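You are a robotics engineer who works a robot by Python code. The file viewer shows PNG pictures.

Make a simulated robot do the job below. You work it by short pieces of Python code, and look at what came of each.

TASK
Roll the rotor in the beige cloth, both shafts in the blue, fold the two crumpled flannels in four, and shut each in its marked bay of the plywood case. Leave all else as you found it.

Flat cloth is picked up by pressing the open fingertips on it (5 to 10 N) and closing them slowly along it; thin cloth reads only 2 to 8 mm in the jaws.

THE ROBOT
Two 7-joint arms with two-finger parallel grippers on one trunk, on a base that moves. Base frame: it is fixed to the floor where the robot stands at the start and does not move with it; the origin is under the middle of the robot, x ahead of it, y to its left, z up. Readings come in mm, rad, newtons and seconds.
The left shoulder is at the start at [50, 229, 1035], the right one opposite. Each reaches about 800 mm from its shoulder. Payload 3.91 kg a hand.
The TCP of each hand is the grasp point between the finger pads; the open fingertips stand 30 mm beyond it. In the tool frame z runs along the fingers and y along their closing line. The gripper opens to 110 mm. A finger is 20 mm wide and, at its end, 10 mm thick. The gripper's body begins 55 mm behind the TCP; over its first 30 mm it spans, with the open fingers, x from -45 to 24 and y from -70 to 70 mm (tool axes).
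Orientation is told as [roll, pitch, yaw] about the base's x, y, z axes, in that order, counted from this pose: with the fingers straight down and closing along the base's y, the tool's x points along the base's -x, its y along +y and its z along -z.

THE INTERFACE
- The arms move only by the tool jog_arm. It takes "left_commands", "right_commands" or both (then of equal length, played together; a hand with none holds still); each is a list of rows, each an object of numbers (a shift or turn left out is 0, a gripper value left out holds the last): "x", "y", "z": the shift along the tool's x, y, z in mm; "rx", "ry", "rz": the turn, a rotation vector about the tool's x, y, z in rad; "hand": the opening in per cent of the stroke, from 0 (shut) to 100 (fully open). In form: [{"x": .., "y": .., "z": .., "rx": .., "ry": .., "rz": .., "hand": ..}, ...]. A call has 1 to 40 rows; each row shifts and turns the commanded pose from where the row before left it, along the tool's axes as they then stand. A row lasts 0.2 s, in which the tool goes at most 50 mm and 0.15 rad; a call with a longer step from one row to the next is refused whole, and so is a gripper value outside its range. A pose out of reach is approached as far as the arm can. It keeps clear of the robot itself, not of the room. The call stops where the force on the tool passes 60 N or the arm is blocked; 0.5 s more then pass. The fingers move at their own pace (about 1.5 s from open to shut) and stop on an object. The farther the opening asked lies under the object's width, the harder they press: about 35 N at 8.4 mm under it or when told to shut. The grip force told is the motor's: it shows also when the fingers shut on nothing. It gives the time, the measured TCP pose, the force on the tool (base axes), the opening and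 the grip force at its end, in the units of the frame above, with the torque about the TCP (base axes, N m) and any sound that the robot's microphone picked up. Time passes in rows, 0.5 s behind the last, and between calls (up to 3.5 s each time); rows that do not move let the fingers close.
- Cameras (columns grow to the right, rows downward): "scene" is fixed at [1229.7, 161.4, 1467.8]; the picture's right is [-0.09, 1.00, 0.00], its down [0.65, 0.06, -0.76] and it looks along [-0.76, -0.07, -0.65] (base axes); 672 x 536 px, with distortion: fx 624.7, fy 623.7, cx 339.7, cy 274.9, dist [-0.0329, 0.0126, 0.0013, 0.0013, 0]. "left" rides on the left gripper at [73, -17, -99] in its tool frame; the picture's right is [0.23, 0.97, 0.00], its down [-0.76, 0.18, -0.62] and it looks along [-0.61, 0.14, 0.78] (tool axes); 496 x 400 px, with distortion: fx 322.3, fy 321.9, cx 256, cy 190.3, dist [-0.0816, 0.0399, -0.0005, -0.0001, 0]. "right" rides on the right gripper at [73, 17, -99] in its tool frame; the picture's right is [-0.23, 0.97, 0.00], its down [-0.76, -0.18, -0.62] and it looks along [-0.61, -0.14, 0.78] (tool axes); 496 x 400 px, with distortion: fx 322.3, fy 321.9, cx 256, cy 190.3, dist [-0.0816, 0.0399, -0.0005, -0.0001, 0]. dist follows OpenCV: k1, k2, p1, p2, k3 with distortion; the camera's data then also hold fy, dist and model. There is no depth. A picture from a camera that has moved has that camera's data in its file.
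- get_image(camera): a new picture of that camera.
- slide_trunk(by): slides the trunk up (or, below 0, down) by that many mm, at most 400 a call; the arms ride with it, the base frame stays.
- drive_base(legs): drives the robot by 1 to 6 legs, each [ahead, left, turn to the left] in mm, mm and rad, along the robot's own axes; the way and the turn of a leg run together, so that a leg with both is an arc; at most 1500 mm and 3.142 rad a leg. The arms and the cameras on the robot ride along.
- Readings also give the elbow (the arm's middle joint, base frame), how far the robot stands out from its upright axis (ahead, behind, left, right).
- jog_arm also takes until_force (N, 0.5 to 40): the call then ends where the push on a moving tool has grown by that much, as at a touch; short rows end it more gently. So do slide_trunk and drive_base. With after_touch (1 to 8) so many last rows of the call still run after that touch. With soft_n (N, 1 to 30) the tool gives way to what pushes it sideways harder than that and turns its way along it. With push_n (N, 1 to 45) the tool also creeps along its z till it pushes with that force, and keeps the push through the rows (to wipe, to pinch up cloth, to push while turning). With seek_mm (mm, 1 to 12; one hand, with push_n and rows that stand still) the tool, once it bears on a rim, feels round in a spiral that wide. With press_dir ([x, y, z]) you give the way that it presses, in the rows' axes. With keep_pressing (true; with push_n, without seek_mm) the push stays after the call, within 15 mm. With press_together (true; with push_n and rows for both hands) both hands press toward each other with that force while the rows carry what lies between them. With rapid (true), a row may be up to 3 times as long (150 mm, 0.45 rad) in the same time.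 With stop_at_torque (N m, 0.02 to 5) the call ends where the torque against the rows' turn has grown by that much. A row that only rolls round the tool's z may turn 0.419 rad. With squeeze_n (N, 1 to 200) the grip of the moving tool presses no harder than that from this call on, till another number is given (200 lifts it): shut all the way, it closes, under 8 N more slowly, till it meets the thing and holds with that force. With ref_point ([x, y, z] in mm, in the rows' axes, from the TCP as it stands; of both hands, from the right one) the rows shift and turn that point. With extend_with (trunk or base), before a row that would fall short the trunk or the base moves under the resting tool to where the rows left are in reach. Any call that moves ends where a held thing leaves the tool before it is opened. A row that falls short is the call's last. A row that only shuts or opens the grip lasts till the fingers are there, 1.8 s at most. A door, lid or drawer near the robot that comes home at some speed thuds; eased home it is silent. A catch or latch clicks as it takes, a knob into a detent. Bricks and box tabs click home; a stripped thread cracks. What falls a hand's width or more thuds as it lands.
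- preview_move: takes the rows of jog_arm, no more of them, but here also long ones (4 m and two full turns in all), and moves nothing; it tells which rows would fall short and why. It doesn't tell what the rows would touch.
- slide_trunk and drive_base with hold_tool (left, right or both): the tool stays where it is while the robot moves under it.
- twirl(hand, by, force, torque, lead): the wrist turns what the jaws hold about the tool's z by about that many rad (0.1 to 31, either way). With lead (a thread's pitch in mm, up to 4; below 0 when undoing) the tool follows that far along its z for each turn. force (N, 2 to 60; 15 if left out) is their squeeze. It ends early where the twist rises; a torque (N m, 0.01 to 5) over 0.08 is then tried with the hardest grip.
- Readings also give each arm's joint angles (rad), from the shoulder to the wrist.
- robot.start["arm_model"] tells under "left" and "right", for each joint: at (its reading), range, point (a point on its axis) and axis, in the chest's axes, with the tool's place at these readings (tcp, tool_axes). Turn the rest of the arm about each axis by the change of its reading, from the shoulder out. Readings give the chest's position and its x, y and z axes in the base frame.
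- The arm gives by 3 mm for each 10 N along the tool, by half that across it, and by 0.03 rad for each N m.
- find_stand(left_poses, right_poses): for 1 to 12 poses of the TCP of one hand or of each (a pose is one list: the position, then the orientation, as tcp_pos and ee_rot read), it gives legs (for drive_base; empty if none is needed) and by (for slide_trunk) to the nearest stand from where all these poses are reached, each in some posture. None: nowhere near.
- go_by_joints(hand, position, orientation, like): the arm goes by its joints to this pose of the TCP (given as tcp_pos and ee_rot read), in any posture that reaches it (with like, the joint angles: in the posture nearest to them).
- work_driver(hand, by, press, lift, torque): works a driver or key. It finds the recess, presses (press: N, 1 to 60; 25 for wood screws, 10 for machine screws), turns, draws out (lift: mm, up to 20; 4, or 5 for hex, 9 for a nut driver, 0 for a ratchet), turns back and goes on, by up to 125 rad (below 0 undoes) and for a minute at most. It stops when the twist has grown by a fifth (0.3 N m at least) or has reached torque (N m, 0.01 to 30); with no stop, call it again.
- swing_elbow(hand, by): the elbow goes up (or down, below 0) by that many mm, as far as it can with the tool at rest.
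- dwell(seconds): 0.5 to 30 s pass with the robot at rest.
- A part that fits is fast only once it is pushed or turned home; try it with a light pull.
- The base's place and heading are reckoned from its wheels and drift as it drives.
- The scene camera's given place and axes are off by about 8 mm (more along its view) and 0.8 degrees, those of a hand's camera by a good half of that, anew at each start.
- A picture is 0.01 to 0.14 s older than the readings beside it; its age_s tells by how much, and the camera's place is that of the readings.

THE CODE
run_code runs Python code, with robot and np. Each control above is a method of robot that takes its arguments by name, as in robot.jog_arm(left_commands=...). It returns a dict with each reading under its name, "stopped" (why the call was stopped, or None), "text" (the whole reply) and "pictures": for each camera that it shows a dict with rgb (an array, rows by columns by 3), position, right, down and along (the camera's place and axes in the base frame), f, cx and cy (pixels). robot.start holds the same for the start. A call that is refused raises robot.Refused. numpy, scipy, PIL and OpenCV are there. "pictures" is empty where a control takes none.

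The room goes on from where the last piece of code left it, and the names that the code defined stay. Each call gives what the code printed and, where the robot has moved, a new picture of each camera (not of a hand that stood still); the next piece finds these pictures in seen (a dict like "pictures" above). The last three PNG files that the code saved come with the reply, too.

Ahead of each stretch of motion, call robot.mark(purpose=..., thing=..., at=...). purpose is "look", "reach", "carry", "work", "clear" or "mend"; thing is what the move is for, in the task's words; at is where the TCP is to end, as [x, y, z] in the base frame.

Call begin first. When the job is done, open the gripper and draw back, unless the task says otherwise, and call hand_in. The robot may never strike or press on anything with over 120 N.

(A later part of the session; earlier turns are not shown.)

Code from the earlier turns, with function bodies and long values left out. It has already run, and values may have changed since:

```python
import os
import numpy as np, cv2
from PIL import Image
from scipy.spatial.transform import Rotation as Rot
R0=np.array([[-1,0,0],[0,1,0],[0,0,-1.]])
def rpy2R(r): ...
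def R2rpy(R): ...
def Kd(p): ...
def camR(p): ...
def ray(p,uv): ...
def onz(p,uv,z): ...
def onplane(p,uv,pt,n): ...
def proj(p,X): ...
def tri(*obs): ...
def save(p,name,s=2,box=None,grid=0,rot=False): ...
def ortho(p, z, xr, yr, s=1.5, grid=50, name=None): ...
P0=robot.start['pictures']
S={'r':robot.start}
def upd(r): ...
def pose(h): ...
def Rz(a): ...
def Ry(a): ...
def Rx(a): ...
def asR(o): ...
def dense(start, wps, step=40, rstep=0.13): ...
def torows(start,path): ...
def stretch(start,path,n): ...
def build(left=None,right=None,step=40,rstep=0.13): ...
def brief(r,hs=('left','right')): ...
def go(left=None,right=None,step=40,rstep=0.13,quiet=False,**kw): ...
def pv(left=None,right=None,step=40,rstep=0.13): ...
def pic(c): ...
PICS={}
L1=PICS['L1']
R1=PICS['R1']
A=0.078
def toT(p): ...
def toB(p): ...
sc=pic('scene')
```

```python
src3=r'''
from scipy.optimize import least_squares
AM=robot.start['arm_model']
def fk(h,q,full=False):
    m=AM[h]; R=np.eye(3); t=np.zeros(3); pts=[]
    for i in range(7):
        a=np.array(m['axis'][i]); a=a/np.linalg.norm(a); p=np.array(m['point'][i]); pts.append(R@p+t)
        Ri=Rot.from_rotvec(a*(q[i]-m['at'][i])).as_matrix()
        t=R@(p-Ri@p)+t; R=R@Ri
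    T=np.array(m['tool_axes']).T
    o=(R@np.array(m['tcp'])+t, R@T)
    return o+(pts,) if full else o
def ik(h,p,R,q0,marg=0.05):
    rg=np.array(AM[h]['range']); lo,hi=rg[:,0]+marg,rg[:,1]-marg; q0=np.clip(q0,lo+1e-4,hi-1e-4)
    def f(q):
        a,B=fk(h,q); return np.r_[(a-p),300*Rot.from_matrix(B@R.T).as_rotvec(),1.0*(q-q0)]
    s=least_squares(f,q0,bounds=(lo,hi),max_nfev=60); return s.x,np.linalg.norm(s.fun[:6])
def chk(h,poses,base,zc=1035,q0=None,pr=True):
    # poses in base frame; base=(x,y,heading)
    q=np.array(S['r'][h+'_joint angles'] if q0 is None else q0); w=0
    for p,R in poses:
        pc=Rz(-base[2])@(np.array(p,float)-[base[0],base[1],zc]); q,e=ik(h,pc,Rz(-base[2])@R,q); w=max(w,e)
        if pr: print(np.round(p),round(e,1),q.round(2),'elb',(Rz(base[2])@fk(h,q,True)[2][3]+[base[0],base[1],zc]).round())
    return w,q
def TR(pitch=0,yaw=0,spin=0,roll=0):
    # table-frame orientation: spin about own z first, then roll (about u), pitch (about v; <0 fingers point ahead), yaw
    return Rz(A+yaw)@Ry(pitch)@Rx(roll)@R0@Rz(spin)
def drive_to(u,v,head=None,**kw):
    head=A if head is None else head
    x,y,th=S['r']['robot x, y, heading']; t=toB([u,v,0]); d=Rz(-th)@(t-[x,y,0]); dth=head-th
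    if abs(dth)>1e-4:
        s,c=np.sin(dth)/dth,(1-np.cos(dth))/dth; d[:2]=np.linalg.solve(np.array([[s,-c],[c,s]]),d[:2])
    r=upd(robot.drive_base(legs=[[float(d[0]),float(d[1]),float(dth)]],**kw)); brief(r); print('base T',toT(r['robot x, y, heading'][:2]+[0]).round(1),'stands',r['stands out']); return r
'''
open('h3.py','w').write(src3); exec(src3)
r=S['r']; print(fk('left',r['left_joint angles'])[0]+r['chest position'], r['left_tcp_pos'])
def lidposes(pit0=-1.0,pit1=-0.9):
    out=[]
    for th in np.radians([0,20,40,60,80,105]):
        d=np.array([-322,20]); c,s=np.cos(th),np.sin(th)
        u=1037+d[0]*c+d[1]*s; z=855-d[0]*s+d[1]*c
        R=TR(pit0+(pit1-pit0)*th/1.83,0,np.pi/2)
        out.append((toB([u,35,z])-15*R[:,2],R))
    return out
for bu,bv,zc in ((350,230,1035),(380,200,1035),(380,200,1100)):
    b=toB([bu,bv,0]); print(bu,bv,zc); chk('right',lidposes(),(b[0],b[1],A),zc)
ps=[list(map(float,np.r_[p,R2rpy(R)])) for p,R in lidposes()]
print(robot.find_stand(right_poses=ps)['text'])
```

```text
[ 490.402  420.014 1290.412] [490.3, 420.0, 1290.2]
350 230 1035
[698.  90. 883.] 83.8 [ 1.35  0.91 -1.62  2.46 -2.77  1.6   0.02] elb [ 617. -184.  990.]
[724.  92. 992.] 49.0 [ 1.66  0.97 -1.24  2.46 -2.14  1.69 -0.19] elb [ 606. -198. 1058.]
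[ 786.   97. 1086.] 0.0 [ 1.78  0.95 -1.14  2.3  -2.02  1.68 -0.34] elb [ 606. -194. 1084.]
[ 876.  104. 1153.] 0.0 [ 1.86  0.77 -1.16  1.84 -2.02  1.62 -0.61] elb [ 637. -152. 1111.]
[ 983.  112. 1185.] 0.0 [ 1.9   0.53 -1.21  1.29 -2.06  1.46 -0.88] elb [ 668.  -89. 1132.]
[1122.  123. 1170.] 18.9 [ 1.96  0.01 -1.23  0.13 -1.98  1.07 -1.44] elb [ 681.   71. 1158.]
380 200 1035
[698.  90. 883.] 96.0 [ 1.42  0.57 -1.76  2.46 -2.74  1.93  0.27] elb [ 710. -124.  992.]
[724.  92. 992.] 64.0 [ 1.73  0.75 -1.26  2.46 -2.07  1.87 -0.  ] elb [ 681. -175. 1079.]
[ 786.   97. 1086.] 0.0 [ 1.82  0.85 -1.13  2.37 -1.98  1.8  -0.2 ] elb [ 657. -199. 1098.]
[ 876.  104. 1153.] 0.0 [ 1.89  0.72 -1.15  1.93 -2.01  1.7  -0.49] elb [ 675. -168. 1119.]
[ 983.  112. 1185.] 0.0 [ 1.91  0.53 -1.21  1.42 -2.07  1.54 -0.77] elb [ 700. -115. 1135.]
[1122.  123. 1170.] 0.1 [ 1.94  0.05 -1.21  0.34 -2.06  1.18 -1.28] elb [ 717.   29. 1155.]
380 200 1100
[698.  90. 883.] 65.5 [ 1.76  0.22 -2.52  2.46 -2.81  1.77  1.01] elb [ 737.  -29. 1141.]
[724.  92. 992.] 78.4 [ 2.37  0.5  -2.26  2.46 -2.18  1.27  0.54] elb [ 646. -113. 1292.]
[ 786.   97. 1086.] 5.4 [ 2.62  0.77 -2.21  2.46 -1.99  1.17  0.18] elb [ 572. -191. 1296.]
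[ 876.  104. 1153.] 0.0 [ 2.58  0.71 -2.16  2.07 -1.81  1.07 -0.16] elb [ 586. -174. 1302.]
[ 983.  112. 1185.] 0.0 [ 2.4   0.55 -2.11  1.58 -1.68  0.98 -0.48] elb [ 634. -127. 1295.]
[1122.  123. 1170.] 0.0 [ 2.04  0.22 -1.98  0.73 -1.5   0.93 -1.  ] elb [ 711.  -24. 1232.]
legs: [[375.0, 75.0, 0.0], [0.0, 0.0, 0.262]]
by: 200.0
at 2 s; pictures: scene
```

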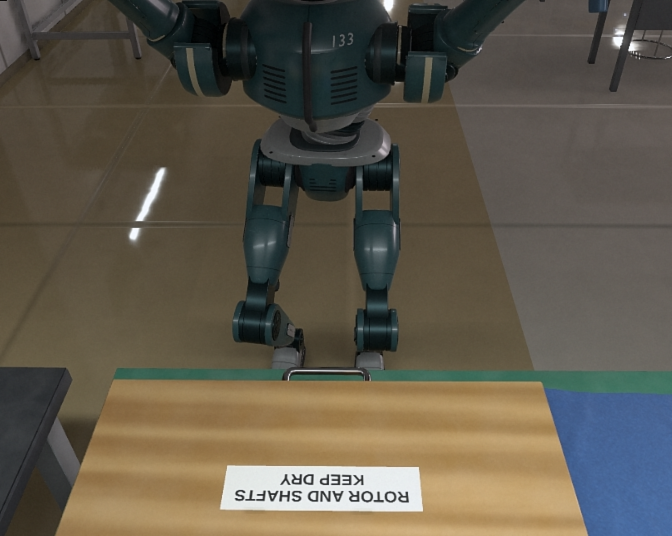

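```python
import itertools,time
t0=time.time()
for bu,bv,zc,(p0,p1) in itertools.product((360,390),(120,380,440),(1130,1200),((-0.8,-1.1),(-0.9,-1.3))):
    b=toB([bu,bv,0]); w,q=chk('right',lidposes(p0,p1),(b[0],b[1],A),zc,pr=False); print(bu,bv,zc,p0,p1,round(w,1),q.round(2))
print(time.time()-t0)
```

```text
360 120 1130 -0.8 -1.1 11.6 [ 1.73  0.13 -1.41  0.79 -2.32  0.96 -0.75]
360 120 1130 -0.9 -1.3 20.2 [ 1.79  0.21 -1.7   0.97 -2.48  0.81 -0.35]
360 120 1200 -0.8 -1.1 0.0 [ 1.79  0.16 -1.86  0.89 -2.18  0.78 -0.45]
360 120 1200 -0.9 -1.3 1.9 [ 1.88  0.15 -2.16  1.02 -2.48  0.67  0.09]
360 380 1130 -0.8 -1.1 26.5 [ 1.86  0.62 -1.72  0.85 -1.73  0.67 -1.21]
360 380 1130 -0.9 -1.3 36.2 [ 1.78  0.71 -1.68  1.03 -2.12  0.49 -0.87]
360 380 1200 -0.8 -1.1 33.1 [ 1.78  0.66 -1.82  0.94 -1.84  0.54 -1.04]
360 380 1200 -0.9 -1.3 49.6 [ 1.86  0.69 -2.09  1.07 -2.44  0.3  -0.28]
360 440 1130 -0.8 -1.1 0.1 [ 1.9   0.63 -1.88  0.69 -1.37  0.61 -1.51]
360 440 1130 -0.9 -1.3 0.0 [ 1.95  0.72 -2.07  0.9  -1.59  0.28 -1.17]
360 440 1200 -0.8 -1.1 7.5 [ 1.72  0.7  -1.69  0.8  -1.64  0.54 -1.38]
360 440 1200 -0.9 -1.3 22.2 [ 1.78  0.76 -1.96  0.95 -2.01  0.22 -0.84]
390 120 1130 -0.8 -1.1 31.2 [ 1.74  0.24 -1.43  1.03 -2.36  1.06 -0.63]
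390 120 1130 -0.9 -1.3 38.8 [ 1.8   0.3  -1.67  1.18 -2.55  0.92 -0.28]
390 120 1200 -0.8 -1.1 18.3 [ 1.84  0.25 -1.88  1.11 -2.25  0.85 -0.31]
390 120 1200 -0.9 -1.3 19.5 [ 1.93  0.22 -2.16  1.22 -2.54  0.77  0.17]
390 380 1130 -0.8 -1.1 47.8 [ 1.84  0.74 -1.63  1.08 -1.91  0.75 -1.07]
390 380 1130 -0.9 -1.3 56.6 [ 1.47  0.78 -1.09  1.22 -2.37  0.73 -1.01]
390 380 1200 -0.8 -1.1 34.3 [ 1.69  0.79 -1.6   1.16 -2.07  0.66 -0.94]
390 380 1200 -0.9 -1.3 46.2 [ 1.77  0.83 -1.85  1.27 -2.52  0.44 -0.38]
390 440 1130 -0.8 -1.1 10.2 [ 1.97  0.77 -1.92  0.96 -1.55  0.6  -1.3 ]
390 440 1130 -0.9 -1.3 16.7 [ 1.93  0.86 -1.93  1.11 -1.94  0.37 -0.93]
390 440 1200 -0.8 -1.1 4.3 [ 1.75  0.84 -1.71  1.04 -1.81  0.56 -1.18]
390 440 1200 -0.9 -1.3 16.9 [ 1.75  0.9  -1.82  1.16 -2.27  0.32 -0.68]
3.7956042289733887
at 2 s; pictures: none, as the robot has not moved
```

```python
b=toB([365,455,0]); chk('right',lidposes(-0.85,-1.3),(b[0],b[1],A),1140)
robot.mark(purpose='reach',thing='handle of the plywood case lid',at=list(map(float,toB([705,35,885]))))
r=upd(robot.slide_trunk(by=105)); 
r=drive_to(365,455)
PICS['L2']=pic('left');PICS['R2']=pic('right')
```

```text
[699.  90. 885.] 0.0 [ 2.43  2.52 -2.48  2.35 -2.3   0.98 -1.51] elb [264.  55. 945.]
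[724.  92. 993.] 0.0 [ 2.56  2.33 -2.29  2.42 -2.14  1.17 -1.35] elb [315.  15. 964.]
[ 785.   96. 1085.] 0.0 [ 2.74  1.97 -2.33  2.29 -2.05  1.16 -1.13] elb [ 390.  -35. 1036.]
[ 874.  103. 1151.] 0.0 [ 2.65  1.51 -2.36  2.   -1.99  0.84 -0.92] elb [ 448.  -48. 1162.]
[ 981.  112. 1181.] 0.0 [ 2.39  1.14 -2.3   1.6  -1.94  0.53 -0.83] elb [ 524.   -9. 1235.]
[1119.  123. 1165.] 0.0 [ 1.93  0.75 -2.06  0.91 -1.56  0.26 -1.22] elb [ 637.   77. 1215.]
t 8.5 stopped: None base [330.8, 473.7, 0.074] chest [330.5, 472.7, 1139.3]
  left [787.5, 928.5, 1394.4] [-0.004, -0.351, 0.426] F [0.2, 0.2, 0.2] M [-0.03, 0.04, -0.01] gap 110.2 0.1 elb [518.1, 855.0, 1362.0] q [2.531, 0.522, -1.984, 0.52, -1.36, 1.99, -2.906]
  right [809.7, 228.1, 1394.7] [-0.005, -0.35, -0.171] F [0.3, 0.1, 0.2] M [-0.01, 0.04, 0.01] gap 110.2 0.0 elb [556.0, 118.1, 1373.1] q [2.595, 0.532, -1.847, 0.99, -1.208, 2.0, -2.48]
base T [366.7 446.5   0. ] stands [530.0, 300.0, 490.0, 430.0]
at 9 s; pictures: scene, right, left
```

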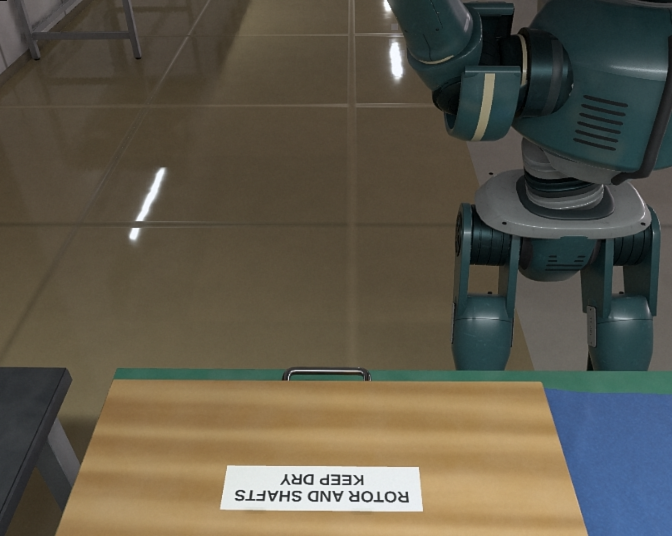

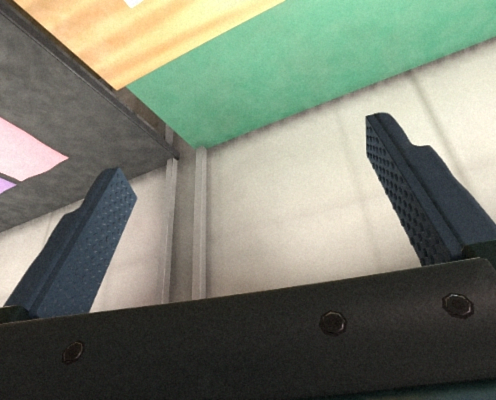

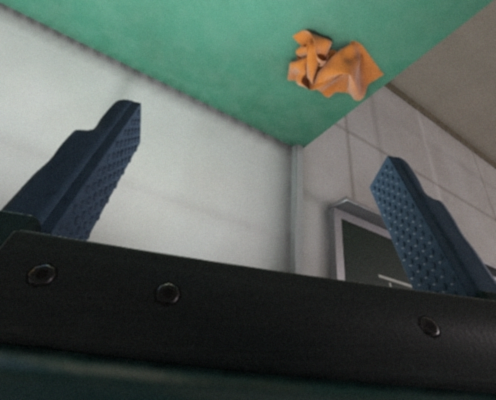

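```python
def Rh(p): return TR(p,0,np.pi/2)@Ry(0.3)
Rg=Rh(-0.9); bar=toB([715,35,875])
print(Rz(-A)@Rg)
pre=bar-110*Rg[:,2]
W=[(toB([690,20,1120]),TR(-0.7,0,1.1)@Ry(0.15),40),(pre,Rg,40)]
pv(right=W)
pv(right=W+[(bar-15*Rg[:,2],Rg,30)])
bs=S['r']['robot x, y, heading']
chk('right',[(p,R) for p,R,g in dense(pose('right'),W+[(bar-15*Rg[:,2],Rg,30)],80,0.3)],bs,1139);
```

```text
[[-0.231  0.622  0.748]
 [ 0.955  0.     0.296]
 [ 0.184  0.783 -0.594]]
rows 14 | every row is in reach
rows 17 | every row is in reach
[ 785.  197. 1340.] 0.0 [ 2.64  0.81 -1.86  1.38 -1.18  1.88 -2.19] elb [ 528.   46. 1335.]
[ 760.  166. 1285.] 0.0 [ 2.66  1.07 -1.88  1.68 -1.21  1.79 -1.97] elb [ 498.   -7. 1282.]
[ 736.  135. 1230.] 0.0 [ 2.68  1.34 -1.9   1.92 -1.28  1.74 -1.81] elb [ 466.  -44. 1217.]
[ 711.  105. 1175.] 0.0 [ 2.67  1.62 -1.89  2.1  -1.38  1.72 -1.71] elb [ 428.  -60. 1140.]
[ 686.   74. 1120.] 0.0 [ 2.64  1.91 -1.87  2.22 -1.49  1.71 -1.7 ] elb [ 384.  -51. 1061.]
[ 668.   66. 1060.] 0.0 [ 2.61  2.2  -1.91  2.31 -1.55  1.62 -1.75] elb [337. -18. 991.]
[ 649.   59. 1000.] 0.0 [ 2.57  2.49 -1.95  2.33 -1.61  1.52 -1.87] elb [292.  37. 938.]
[631.  52. 940.] 0.0 [ 2.01  2.52 -2.    2.27 -1.36  0.91 -2.09] elb [ 198.   37. 1030.]
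[665.  69. 912.] 0.0 [ 2.07  2.41 -2.18  2.24 -1.5   0.78 -1.99] elb [ 227.   16. 1024.]
[699.  85. 884.] 0.0 [ 2.17  2.3  -2.38  2.18 -1.65  0.67 -1.88] elb [ 263.   -3. 1017.]
at 9 s; pictures: scene
```

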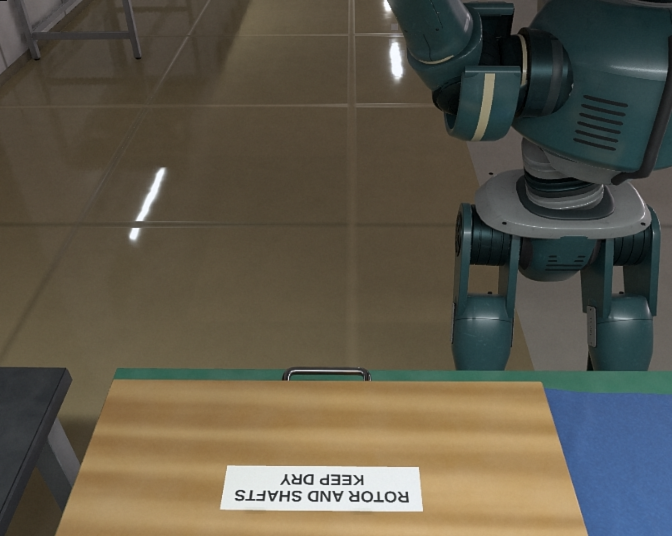

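```python
r=go(right=W,step=48,rstep=0.145)
PICS['R3']=pic('right'); PICS['S3']=pic('scene')
save(PICS['R3'],'a.png',2.5,grid=25); save(PICS['S3'],'b.png',4,box=(180,200,460,420),grid=20)
```

```text
t 12.0 stopped: None base [330.5, 473.3, 0.074] chest [330.0, 471.7, 1139.9]
  right [630.3, 51.7, 940.2] [0.923, 0.183, -1.255] F [0.3, -0.4, -0.3] M [0.06, -0.01, 0.08] gap 43.9 0.0 elb [201.7, 45.8, 1006.1] q [2.107, 2.557, -2.019, 2.274, -1.421, 0.995, -2.063]
  >> right joints allow a turn about the tool's z of: [6.283, -0.873]
at 12 s; pictures: scene, right, a.png, b.png
```

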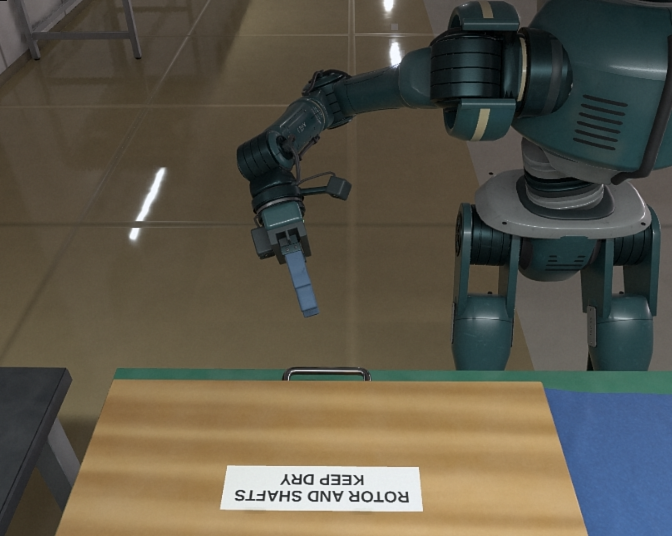

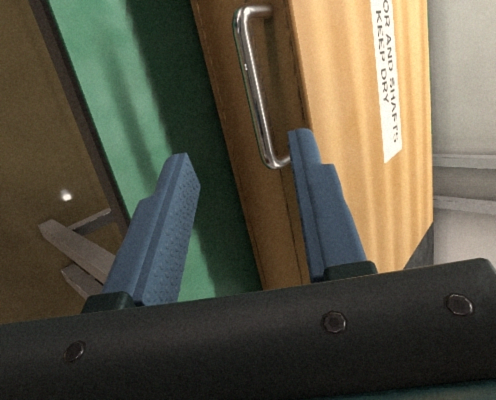

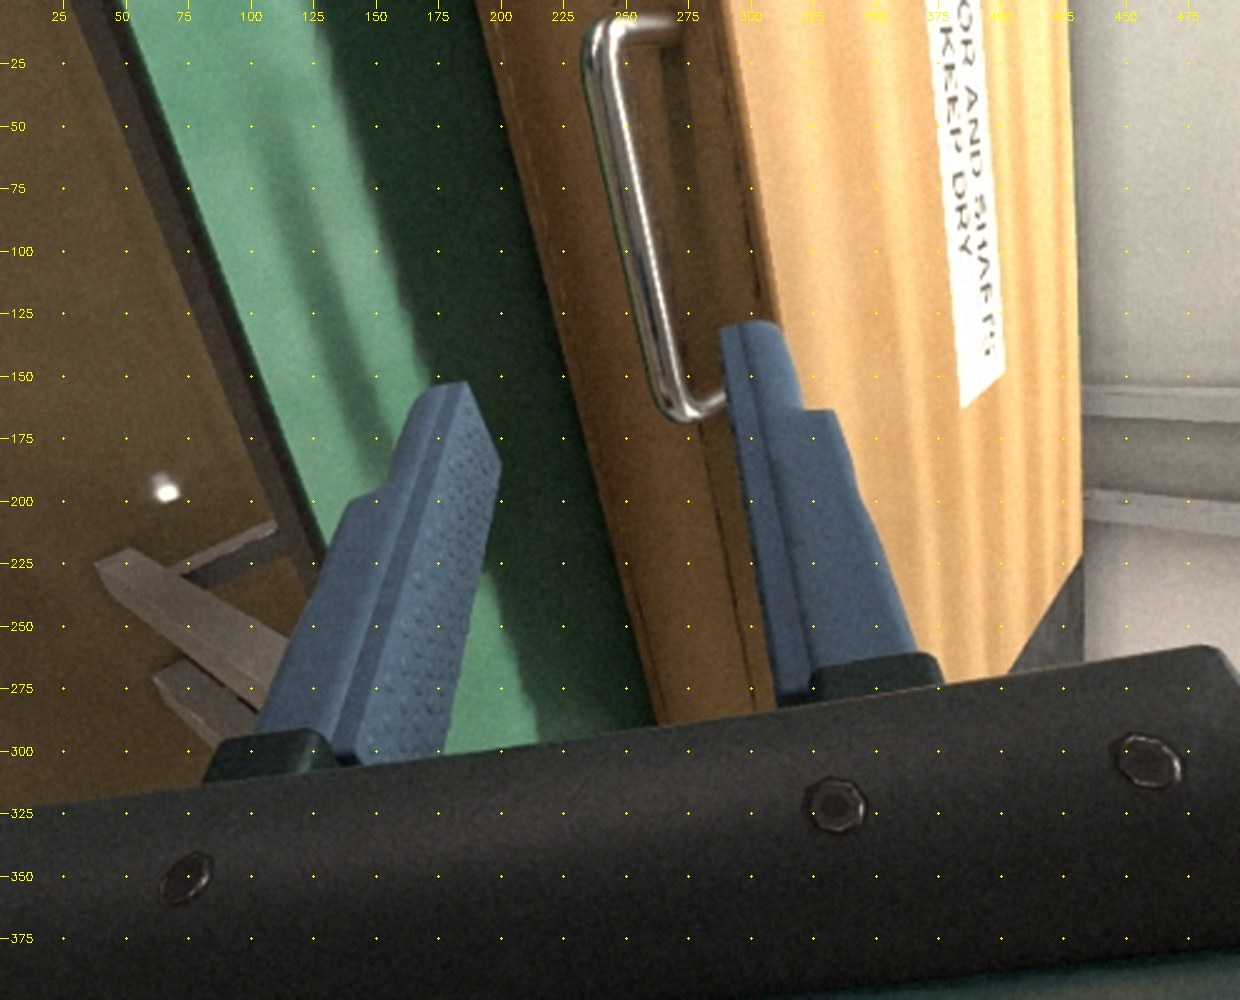

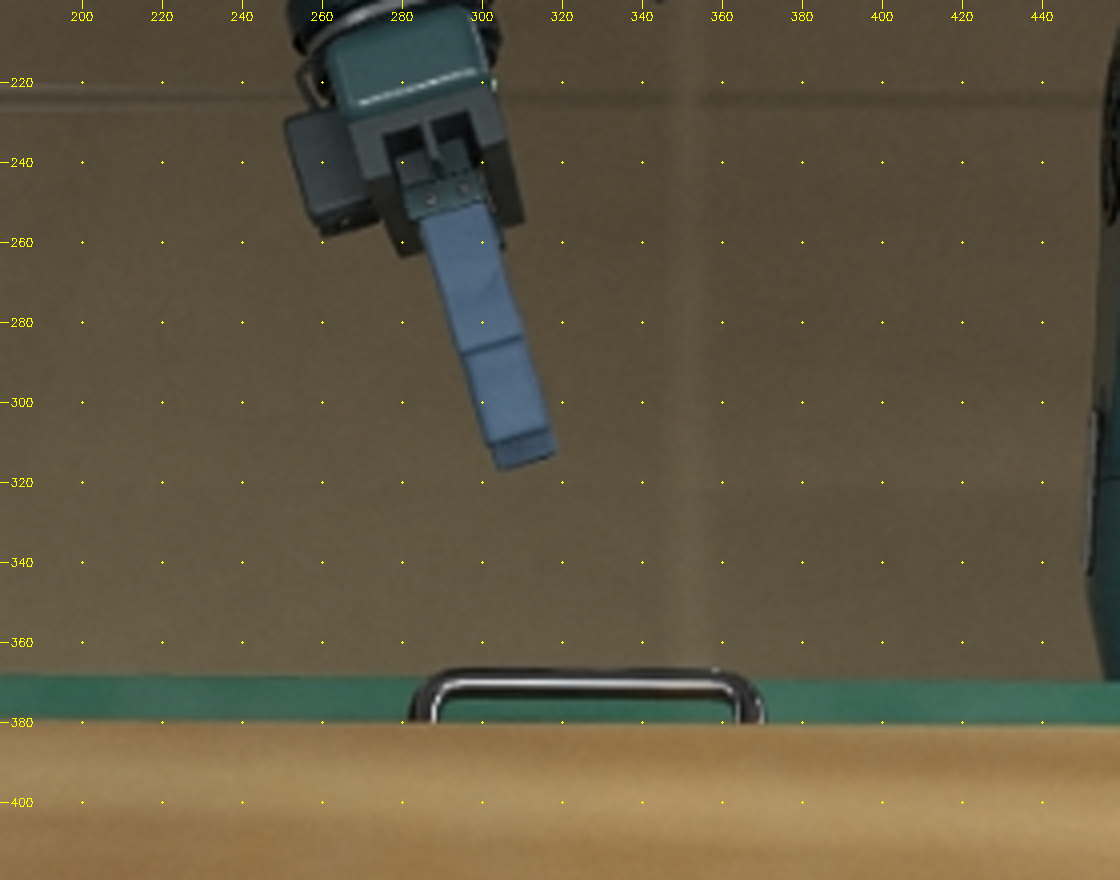

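```python
def crop4(p,pts,s=8,w=22):
    ims=[]
    for (x,y) in pts:
        save(p,'t.tmp.png',s,box=(x-w,y-w,x+w,y+w),grid=10); ims.append(np.array(Image.open('t.tmp.png')))
    os.remove('t.tmp.png'); return np.hstack(ims)
a=crop4(PICS['R2'],[(372,130),(125,183)],w=26); b=crop4(PICS['R3'],[(295,145),(190,168)],w=26); c=crop4(PICS['L2'],[(380,172),(135,122)],w=26)
Image.fromarray(np.vstack([a,b,c])).save('a.png')
```

```text
at 12 s; pictures: a.png
```

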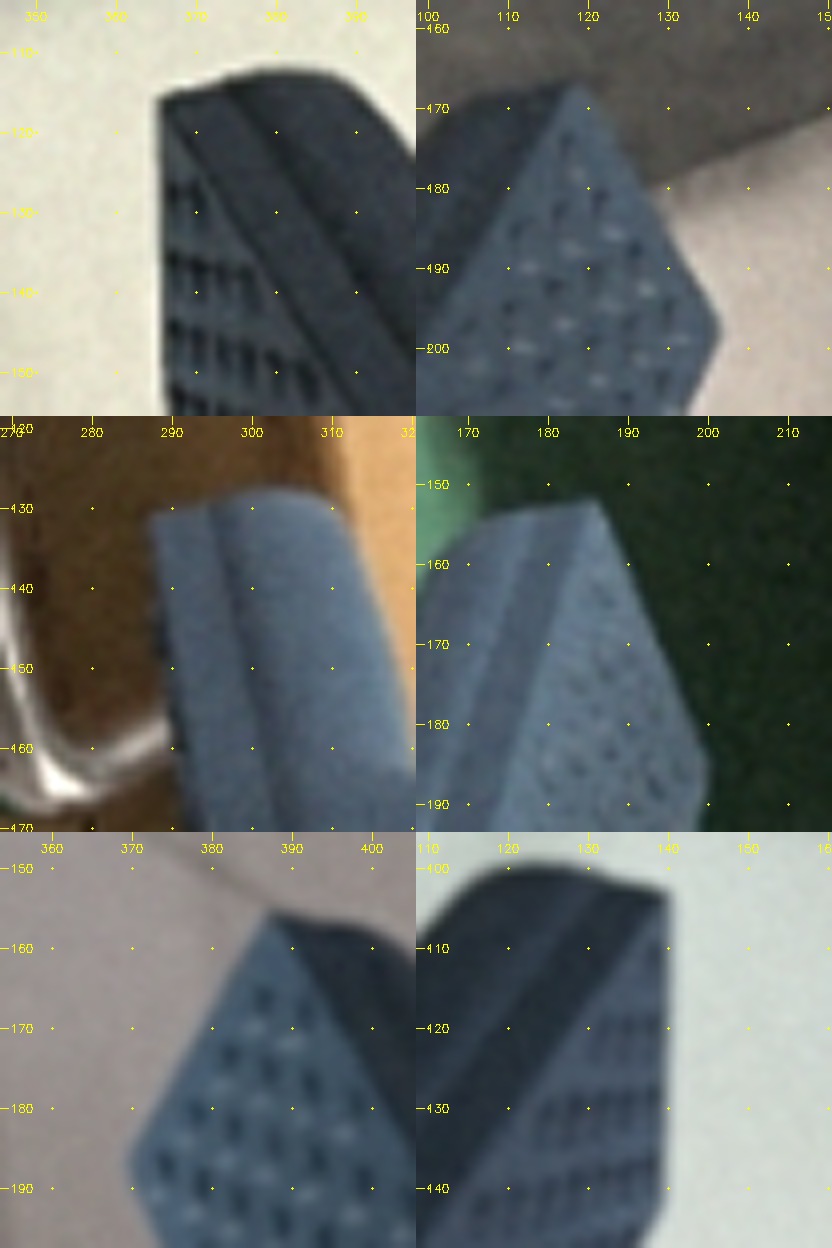

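```python
def nominal(h,p,tp):
    t,R=tp; return R.T@(np.array(p['position'])-t), R.T@camR(p)
NOM={}
for h,sg in (('left',1),('right',-1)):
    pos=np.array([73,-17*sg,-99.]); 
    t=np.array(robot.start[h+'_tcp_pos']);R=rpy2R(robot.start[h+'_ee_rot']); NOM[h]=nominal(h,P0[h],(t,R)); print(h,NOM[h][0],NOM[h][1].T.round(3).tolist())
OB={'right':[((1,55.1),(365.2,115.6)),((-1,55.1),(366,154)),((1,-55.1),(118.2,166.8)),((-1,-55.1),(136.8,198.3)),((1,21.95),(287,130.7)),((1,-21.95),(186.2,151.7)),((-1,-21.95),(200.3,185))],
    'left':[((1,55.1),(387,155)),((-1,55.1),(369.2,186.5)),((1,-55.1),(140.2,103)),((-1,-55.1),(140,141.5))]}
SCR={'right':[(73.5,351.5),(333,321.5),(458,304.5)],'left':[(429,326),(168,293),(41.5,274.5)]}
def mk(h,x):
    pos=NOM[h][0]+x[:3]; R=NOM[h][1]@Rot.from_rotvec(x[3:6]).as_matrix(); p=dict(P0[h]); p.update(position=pos,right=R[:,0],down=R[:,1],along=R[:,2]); return p
def res(x,scr=True):
    o=[]
    for i,h in enumerate(('left','right')):
        p=mk(h,x[6*i:6*i+6]); o+=list(x[6*i:6*i+3]/3.)+list(x[6*i+3:6*i+6]/0.006)
        for (sx,y),uv in OB[h]: o+=list((proj(p,[sx*x[12],y+np.sign(y)*x[14],x[13]])-uv)/0.7)
        if scr:
            for k in range(3): o+=list((proj(p,[x[15],x[17+k]*(1 if h=='right' else -1),x[16]])-SCR[h][k])/1.5)
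    o+=[(x[12]-10)/0.7,(x[13]-30)/1.,x[14]/0.5,(x[15]-24)/1.]
    return np.array(o)
for scr in (True,False):
    s=least_squares(res,np.r_[np.zeros(12),10,30,0,24,-68,-20,25,50],args=(scr,)); print(s.x.round(4),s.cost)
    if not scr: CAL={'left':s.x[:6],'right':s.x[6:12]}; print(s.fun.round(1))
```

```text
left [  74.066  -17.849 -100.001] [[0.228, 0.974, 0.001], [-0.762, 0.179, -0.623], [-0.607, 0.141, 0.782]]
right [ 74.063  17.238 -98.067] [[-0.228, 0.974, 0.002], [-0.761, -0.177, -0.624], [-0.607, -0.144, 0.782]]
[ -1.482  -3.337   3.795  -0.001  -0.     -0.      1.747   6.169   4.765   0.005   0.011   0.003   9.574  29.049   0.595  23.912 -65.473 -24.224  24.958
  45.273] 11.227957714254764
[ -1.387  -2.799   3.581   0.     -0.003  -0.      1.536   6.548   5.061   0.005   0.008   0.003   9.566  29.04    0.559  24.    -68.    -20.     25.
  50.   ] 10.430956859511177
[-0.5 -0.9  1.2  0.  -0.5 -0.1 -0.1 -0.2 -0.2  0.1  0.4 -0.4 -0.2  0.5  0.5  2.2  1.7  0.8  1.3  0.4  0.3 -0.4  0.6 -0.3  0.6 -0.5  0.2 -1.  -0.8  0.7 -0.3
  0.5 -0.3  0.6 -0.6 -1.   1.1  0. ]
at 12 s; pictures: none, as the robot has not moved
```

```python
CAL={'left':np.array([-0.4,-3.9,2.7,0,-0.001,0]),'right':np.array([2.7,6.6,5.8,0.005,0.010,0.003])}
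src4=r'''
def cor(p,h):
    if h=='scene' or p.get('cor'): return p
    p=dict(p); Rc=camR(p); Rt=Rc@NOM[h][1].T; x=CAL[h]
    p['raw']=(np.array(p['position']),Rc)
    p['position']=np.array(p['position'])+Rt@x[:3]; R=Rc@Rot.from_rotvec(x[3:]).as_matrix()
    p.update(right=R[:,0],down=R[:,1],along=R[:,2],cor=h); return p
def pic(c,n=1):
    ps=[robot.get_image(camera=c)['pictures'][c] for i in range(n)]; p=dict(ps[-1])
    if n>1: p['rgb']=np.mean([q['rgb'] for q in ps],0).round().astype(np.uint8)
    return cor(p,c)
def inT(p):
    p=dict(p); M=Rz(-A)
    for k in ('position','right','down','along'): p[k]=M@np.array(p[k],float)
    return p
def tp(h):
    p,R=pose(h); return toT(p)
'''
open('h4.py','w').write(src4); exec(src4)
for k in list(PICS):
    if k[0] in 'LR': PICS[k]=cor(PICS[k],'left' if k[0]=='L' else 'right')
R3=inT(PICS['R3']); S3=inT(PICS['S3'])
t,R=pose('right'); print('tip scene pred',proj(PICS['S3'],[t+R@[sx*10,-24,30] for sx in (1,-1)]),'seen (318.5,312.5),(304.5,316.5)')
print('left bend',tri((R3,(240,13)),(S3,(365,372))),'right bend',tri((R3,(271,162)),(S3,(287,372))))
print('label',tri((R3,(384,163)),(S3,(227,466))),tri((R3,(402,149)),(S3,(220,510))))
print('BR top',tri((R3,(432,221)),(inT(PICS['R1']),(410,141))),tri((R3,(432,221)),(inT(PICS['R2']),(115,90))))
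for z in (870,875,880,885): print(z,onz(R3,(240,13),z).round(1),onz(R3,(271,162),z).round(1),onz(R3,(241,40),z).round(1),onz(R3,(265,140),z).round(1))
for z in (890,895,900): print('top edge',z,onz(R3,(290,0),z).round(1),onz(R3,(311,128),z).round(1),'back',onz(R3,(429,10),z).round(1),onz(R3,(432,221),z).round(1))
for z in (805,810,815): print('bottom edge',z,onz(R3,(190,0),z).round(1),onz(R3,(263,288),z).round(1),'table edge',onz(R3,(47,0),z).round(1),onz(R3,(130,222),z).round(1))
for u in (745,750,755): print('seam',onplane(R3,(298,270),[u,0,0],[1,0,0]).round(1),'leg root',onplane(R3,(272,12),[u,0,0],[1,0,0]).round(1))
```

```text
tip scene pred [[313.367 303.709]
 [298.762 307.971]] seen (318.5,312.5),(304.5,316.5)
left bend (array([727.8,  85.6, 874.2]), [2.6, 2.6]) right bend (array([726.8, -13. , 873.8]), [4.6, 4.6])
label (array([873.3, -64.6, 895.2]), [6.4, 6.4]) (array([923.4, -64.7, 896.7]), [7.3, 7.3])
BR top (array([1006.8, -208.1,  907.6]), [1.3, 1.3]) (array([1022. , -216.4,  901.8]), [1.3, 1.3])
870 [732.3  83.9 870. ] [731.6 -19.6 870. ] [727.7  67.4 870. ] [730.2  -2.  870. ]
875 [726.8  82.7 875. ] [726.1 -17.4 875. ] [722.4  66.8 875. ] [724.7  -0.4 875. ]
880 [721.3  81.6 880. ] [720.7 -15.3 880. ] [717.1  66.1 880. ] [719.3   1.2 880. ]
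885 [715.9  80.4 885. ] [715.2 -13.2 885. ] [711.7  65.5 885. ] [713.9   2.7 885. ]
top edge 890 [761.7  85.9 890. ] [761.1  -2.4 890. ] back [1086.5   74.1  890. ] [1067.4 -243.8  890. ]
top edge 895 [754.3  84.5 895. ] [753.8  -0.6 895. ] back [1067.3   73.1  895. ] [1048.9 -233.2  895. ]
top edge 900 [747.   83.1 900. ] [746.5   1.2 900. ] back [1048.2   72.2  900. ] [1030.5 -222.6  900. ]
bottom edge 805 [748.7 110.7 805. ] [ 748.1 -173.7  805. ] table edge [641.9 112.6 805. ] [640.7 -34.8 805. ]
bottom edge 810 [744.5 109.2 810. ] [ 743.9 -168.7  810. ] table edge [640.1 111.2 810. ] [638.9 -32.9 810. ]
bottom edge 815 [740.2 107.8 815. ] [ 739.7 -163.7  815. ] table edge [638.2 109.7 815. ] [637.  -31.1 815. ]
seam [ 745.  -129.5  863. ] leg root [745.   79.8 886.1]
seam [ 750.  -134.3  858.6] leg root [750.   80.7 882.3]
seam [ 755.  -139.   854.2] leg root [755.   81.6 878.4]
at 12 s; pictures: none, as the robot has not moved
```

```python
o=np.array([5.5,8.5])
print(tri((R3,(240,13)),(S3,np.array((365,372))-o)),tri((R3,(271,162)),(S3,np.array((287,372))-o)),tri((R3,(253,88)),(S3,np.array((327,371))-o)))
bar=toB([718,33,880])
robot.mark(purpose='reach',thing='handle of the plywood case lid',at=list(map(float,bar-17*Rg[:,2])))
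r=go(right=[(bar-50*Rg[:,2]-1*Rg[:,1],Rg,24,3)])
PICS['R4']=pic('right'); R4=inT(PICS['R4'])
save(R4,'a.png',2.5,grid=25)
print(proj(R4,[[718,v,880] for v in (-10,10,33,56,76)]))
```

```text
(array([719.8,  81.3, 881.4]), [0.0, 0.0]) (array([720.4, -15.4, 880.3]), [0.2, 0.2]) (array([718.1,  35.3, 880.5]), [1.2, 1.2])
t 13.2 stopped: None base [330.5, 473.3, 0.074] chest [329.8, 471.7, 1139.5]
  right [676.6, 71.2, 909.1] [0.923, 0.185, -1.257] F [0.2, -0.7, -0.4] M [0.08, -0.03, 0.11] gap 26.9 0.0 elb [239.8, -6.1, 1050.9] q [1.977, 2.307, -2.19, 2.229, -1.492, 0.653, -1.951]
  >> right joints allow a turn about the tool's z of: [6.283, -1.047]
[[261.719 212.501]
 [253.77  178.807]
 [243.802 136.559]
 [232.914  90.413]
 [222.668  46.997]]
at 13 s; pictures: scene, right, a.png
```

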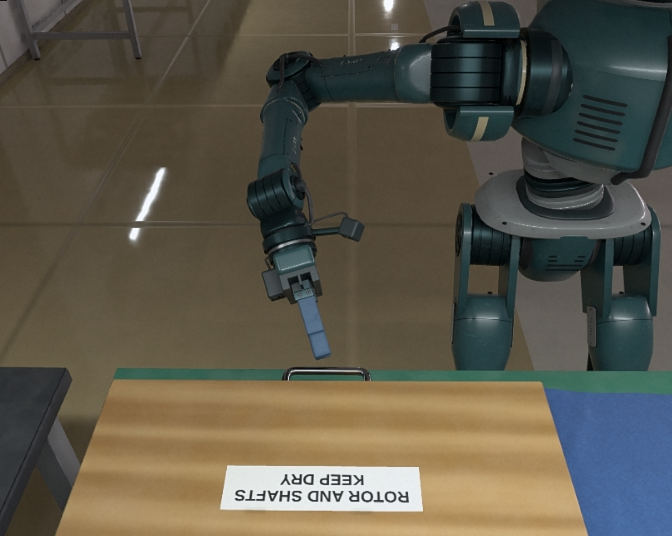

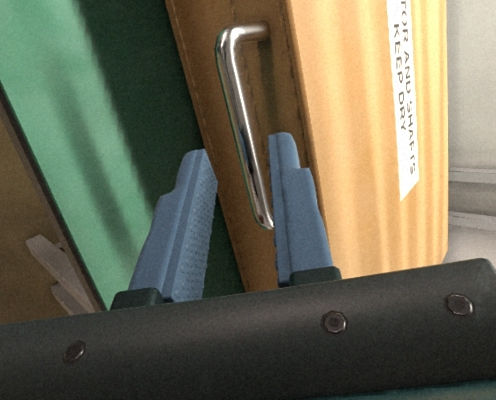

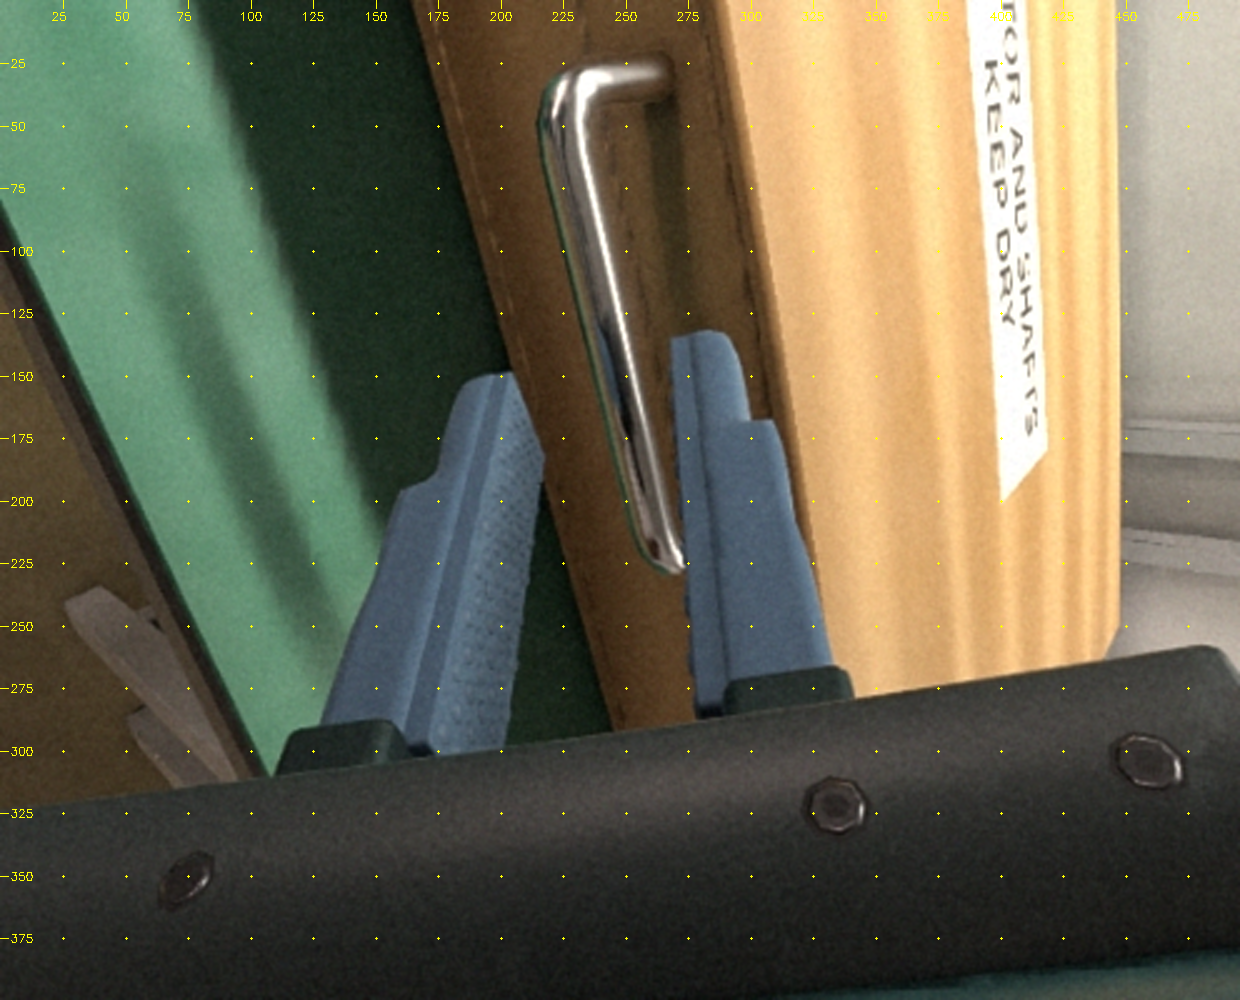

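```python
r=go(right=[(bar-16*Rg[:,2],Rg,None,4)],until_force=8)
if not r['stopped']:
    r=upd(robot.jog_arm(right_commands=[{'hand':0}],squeeze_n=14)); brief(r,['right'])
HINGE=np.array([1040,860.]); BAR0=np.array([718,880.])
def lidpose(th,back=16):
    d=BAR0-HINGE; c,s=np.cos(th),np.sin(th)
    u=HINGE[0]+d[0]*c+d[1]*s; z=HINGE[1]-d[0]*s+d[1]*c
    R=Rh(-0.9-0.3*th/1.83); return toB([u,33,z])-back*R[:,2],R
def lidF(th):
    F=toT(S['r']['right_ft_force']); p,_=lidpose(th,0); p=toT(p); e=np.array([p[0],p[2]])-HINGE; e/=np.linalg.norm(e)
    print('deg',round(np.degrees(th)),'radial(out)',round(F[0]*e[0]+F[2]*e[1],1),'tang(open)',round(F[0]*e[1]-F[2]*e[0],1),'v',round(F[1],1),'err',(tp('right')-toT(lidpose(th)[0])).round(1))
if not r['stopped'] and 5<r['right_finger_gap']<14:
    robot.mark(purpose='work',thing='open the lid of the plywood case',at=list(map(float,lidpose(1.8)[0])))
    r=go(right=[lidpose(t)+(None,) for t in np.radians([1.5,4,8,13,18,23,27,30])]); lidF(np.radians(30))
```

```text
t 14.9 stopped: None base [330.5, 473.3, 0.074] chest [330.0, 471.7, 1139.5]
  right [702.0, 83.4, 889.8] [0.923, 0.183, -1.257] F [0.1, -0.8, 0.1] M [0.06, 0.0, 0.1] gap 26.9 0.0 elb [271.0, -24.0, 1055.0] q [2.014, 2.19, -2.318, 2.185, -1.593, 0.539, -1.847]
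  >> right joints allow a turn about the tool's z of: [4.887, -1.047]
t 16.8 stopped: None base [330.5, 473.3, 0.074] chest [329.8, 471.8, 1139.5]
  right [701.5, 83.3, 890.2] [0.925, 0.185, -1.259] F [0.2, -0.8, 2.9] M [0.13, -0.01, 0.03] gap 9.9 14.7 elb [270.1, -23.0, 1054.9] q [2.012, 2.194, -2.316, 2.187, -1.59, 0.538, -1.848]
  >> left_mean force: [0.04, -0.11, 0.29]
  >> right_mean force: [0.43, -0.6, 0.46]
  >> right joints allow a turn about the tool's z of: [4.887, -1.047]
t 18.8 stopped: None base [330.5, 473.3, 0.074] chest [329.3, 471.8, 1140.0]
  right [751.6, 86.7, 1045.4] [0.997, 0.173, -1.239] F [-6.3, -1.1, 0.0] M [0.11, 0.07, 0.14] gap 9.9 14.8 elb [321.8, -48.0, 1077.9] q [2.086, 2.011, -1.902, 2.204, -1.489, 0.815, -1.564]
  >> right joints allow a turn about the tool's z of: [4.538, -1.396]
deg 30 radial(out) 5.3 tang(open) -3.5 v -0.6 err [-2.3 -0.4 -1.4]
at 19 s; pictures: scene, right
```

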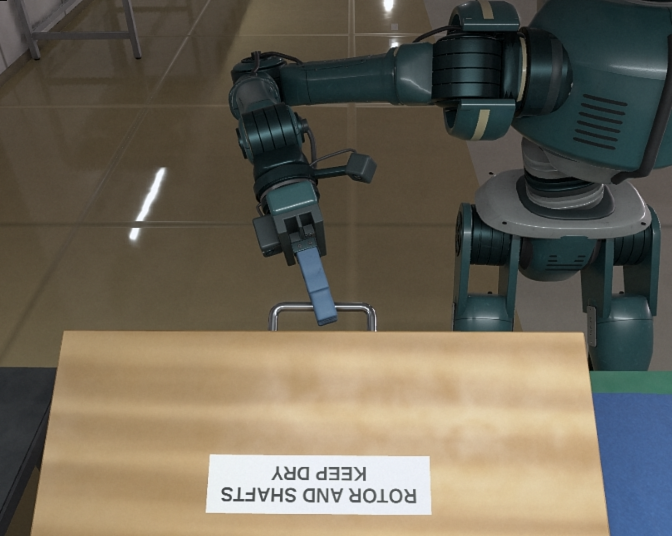

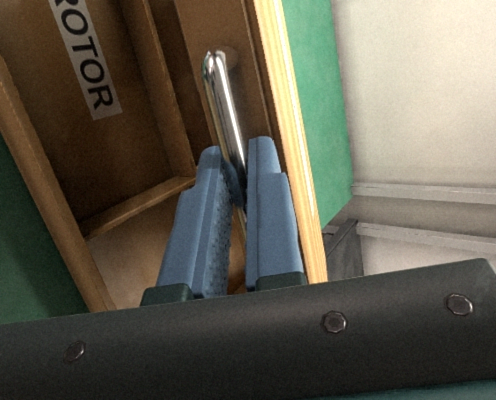

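```python
PICS['R5']=pic('right')
HINGE=np.array([1040,864.])
r=go(right=[lidpose(t)+(None,) for t in np.radians([33,38,44,50,56,60])]); lidF(np.radians(60))
PICS['R6']=pic('right')
```

```text
t 20.4 stopped: None base [330.6, 473.3, 0.074] chest [330.3, 471.4, 1140.1]
  right [878.0, 95.7, 1157.5] [1.086, 0.14, -1.237] F [0.7, -3.9, -3.7] M [0.09, 0.08, -0.09] gap 9.9 14.7 elb [450.1, -59.1, 1154.1] q [2.135, 1.527, -1.812, 1.822, -1.436, 0.784, -1.443]
  >> right joints allow a turn about the tool's z of: [4.363, -1.396]
deg 60 radial(out) -3.5 tang(open) -1.3 v -3.9 err [ 3.4 -1.3 -0.7]
at 20 s; pictures: scene, right
```

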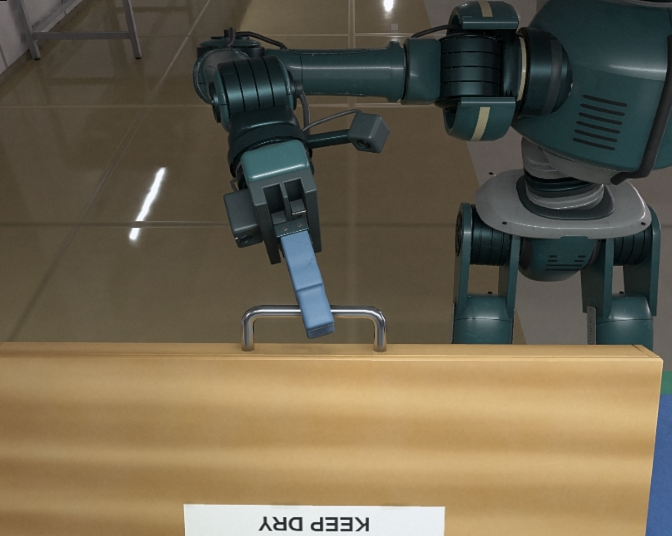

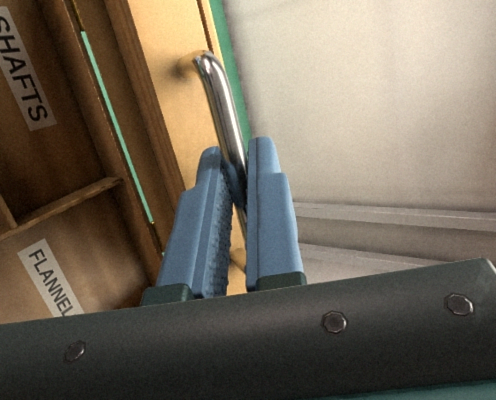

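```python
HINGE=np.array([1040,862.])
r=go(right=[lidpose(t)+(None,) for t in np.radians([63,68,74,80,86,90])]); lidF(np.radians(90))
pv(right=[lidpose(t)+(None,) for t in np.radians(np.arange(92,116,2))])
```

```text
t 22.0 stopped: None base [330.6, 473.3, 0.074] chest [330.6, 470.9, 1138.4]
  right [1038.2, 109.4, 1189.7] [1.175, 0.119, -1.218] F [1.6, -5.7, -6.1] M [0.21, 0.04, -0.01] gap 9.9 14.9 elb [584.3, 7.0, 1202.1] q [1.953, 1.018, -1.77, 1.136, -1.1, 0.628, -1.81]
  >> right joints allow a turn about the tool's z of: [5.236, -1.222]
deg 90 radial(out) -6.0 tang(open) 1.5 v -5.8 err [-0.4 -0.1 -0.4]
rows 12 | right hand would fall short: row 9, 10, 11, 12 (row 9: the arm is stretched; short by 3.0 mm and 0.0 rad; no clear posture reaches the last pose from here; it does with the base 100.0 mm ahead and 0.0 to the left; with extend_with the robot looks for a place from which the rows are in reach)
at 22 s; pictures: scene, right
```

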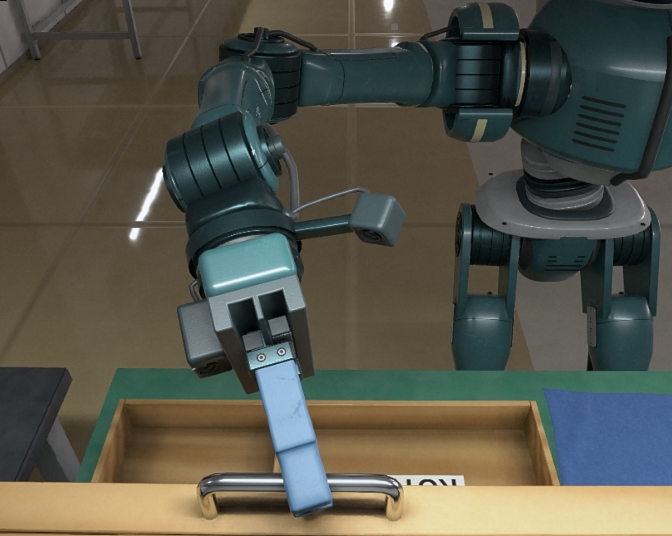

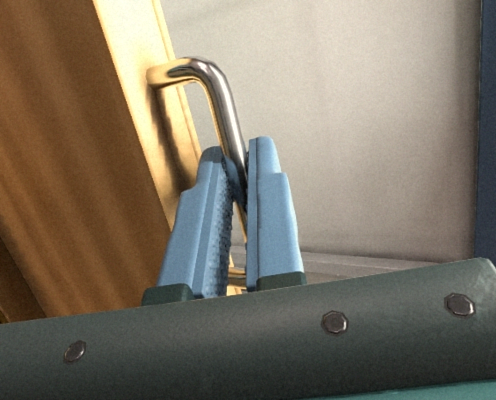

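```python
HINGE=np.array([1040,860.5])
r=go(right=[(lidpose(t)[0]+toB([0,-1.5,0]),lidpose(t)[1],None) for t in np.radians(np.arange(92,107,2))],until_force=6); 
p=toT(pose('right')[0]+16*pose('right')[1][:,2]); th=np.arctan2(p[2]-HINGE[1],HINGE[0]-p[0])-np.arctan2(20,322); lidF(th)
```

```text
t 26.2 stopped: None base [330.5, 473.3, 0.074] chest [329.7, 471.3, 1138.7]
  right [1125.6, 118.2, 1173.3] [1.225, 0.105, -1.206] F [-3.6, -2.6, -3.6] M [0.1, 0.06, 0.02] gap 9.9 15.0 elb [672.1, 108.9, 1184.0] q [1.737, 0.599, -1.511, 0.387, -0.871, 0.752, -2.297]
  >> right joints allow a turn about the tool's z of: [5.411, -0.698]
deg 105 radial(out) -4.6 tang(open) -2.4 v -2.3 err [1.3 1.9 2.1]
at 26 s; pictures: scene, right
```

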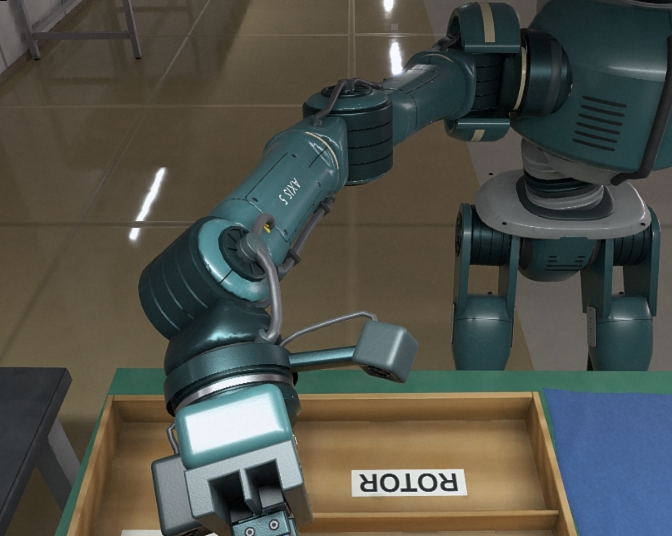

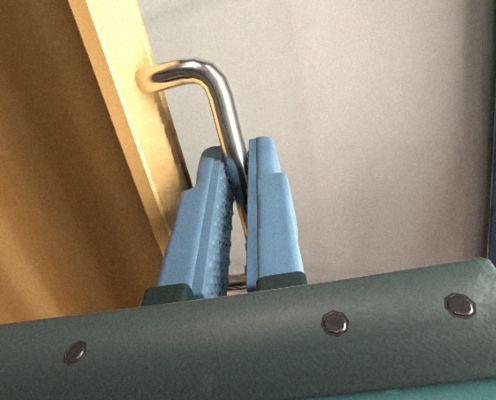

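```python
r=go(right=[(lidpose(t)[0]+toB([0,-1.5,0]),lidpose(t)[1],None) for t in np.radians([104.5,103.7,103,102.2,101.5,101,100.5])]); lidF(np.radians(100.5))
s=pic('scene'); save(s,'a.png',2,box=(0,330,672,536),grid=20)
```

```text
t 27.9 stopped: None base [330.5, 473.3, 0.074] chest [329.4, 471.7, 1138.6]
  right [1099.1, 115.9, 1180.8] [1.206, 0.112, -1.208] F [-2.7, -0.8, -0.7] M [0.13, 0.01, 0.14] gap 9.9 14.7 elb [642.1, 63.1, 1189.2] q [1.789, 0.773, -1.599, 0.709, -0.955, 0.684, -2.094]
  >> right joints allow a turn about the tool's z of: [5.411, -0.873]
deg 101 radial(out) -1.3 tang(open) -2.5 v -0.6 err [1.1 1.6 1.5]
at 28 s; pictures: scene, right, a.png
```

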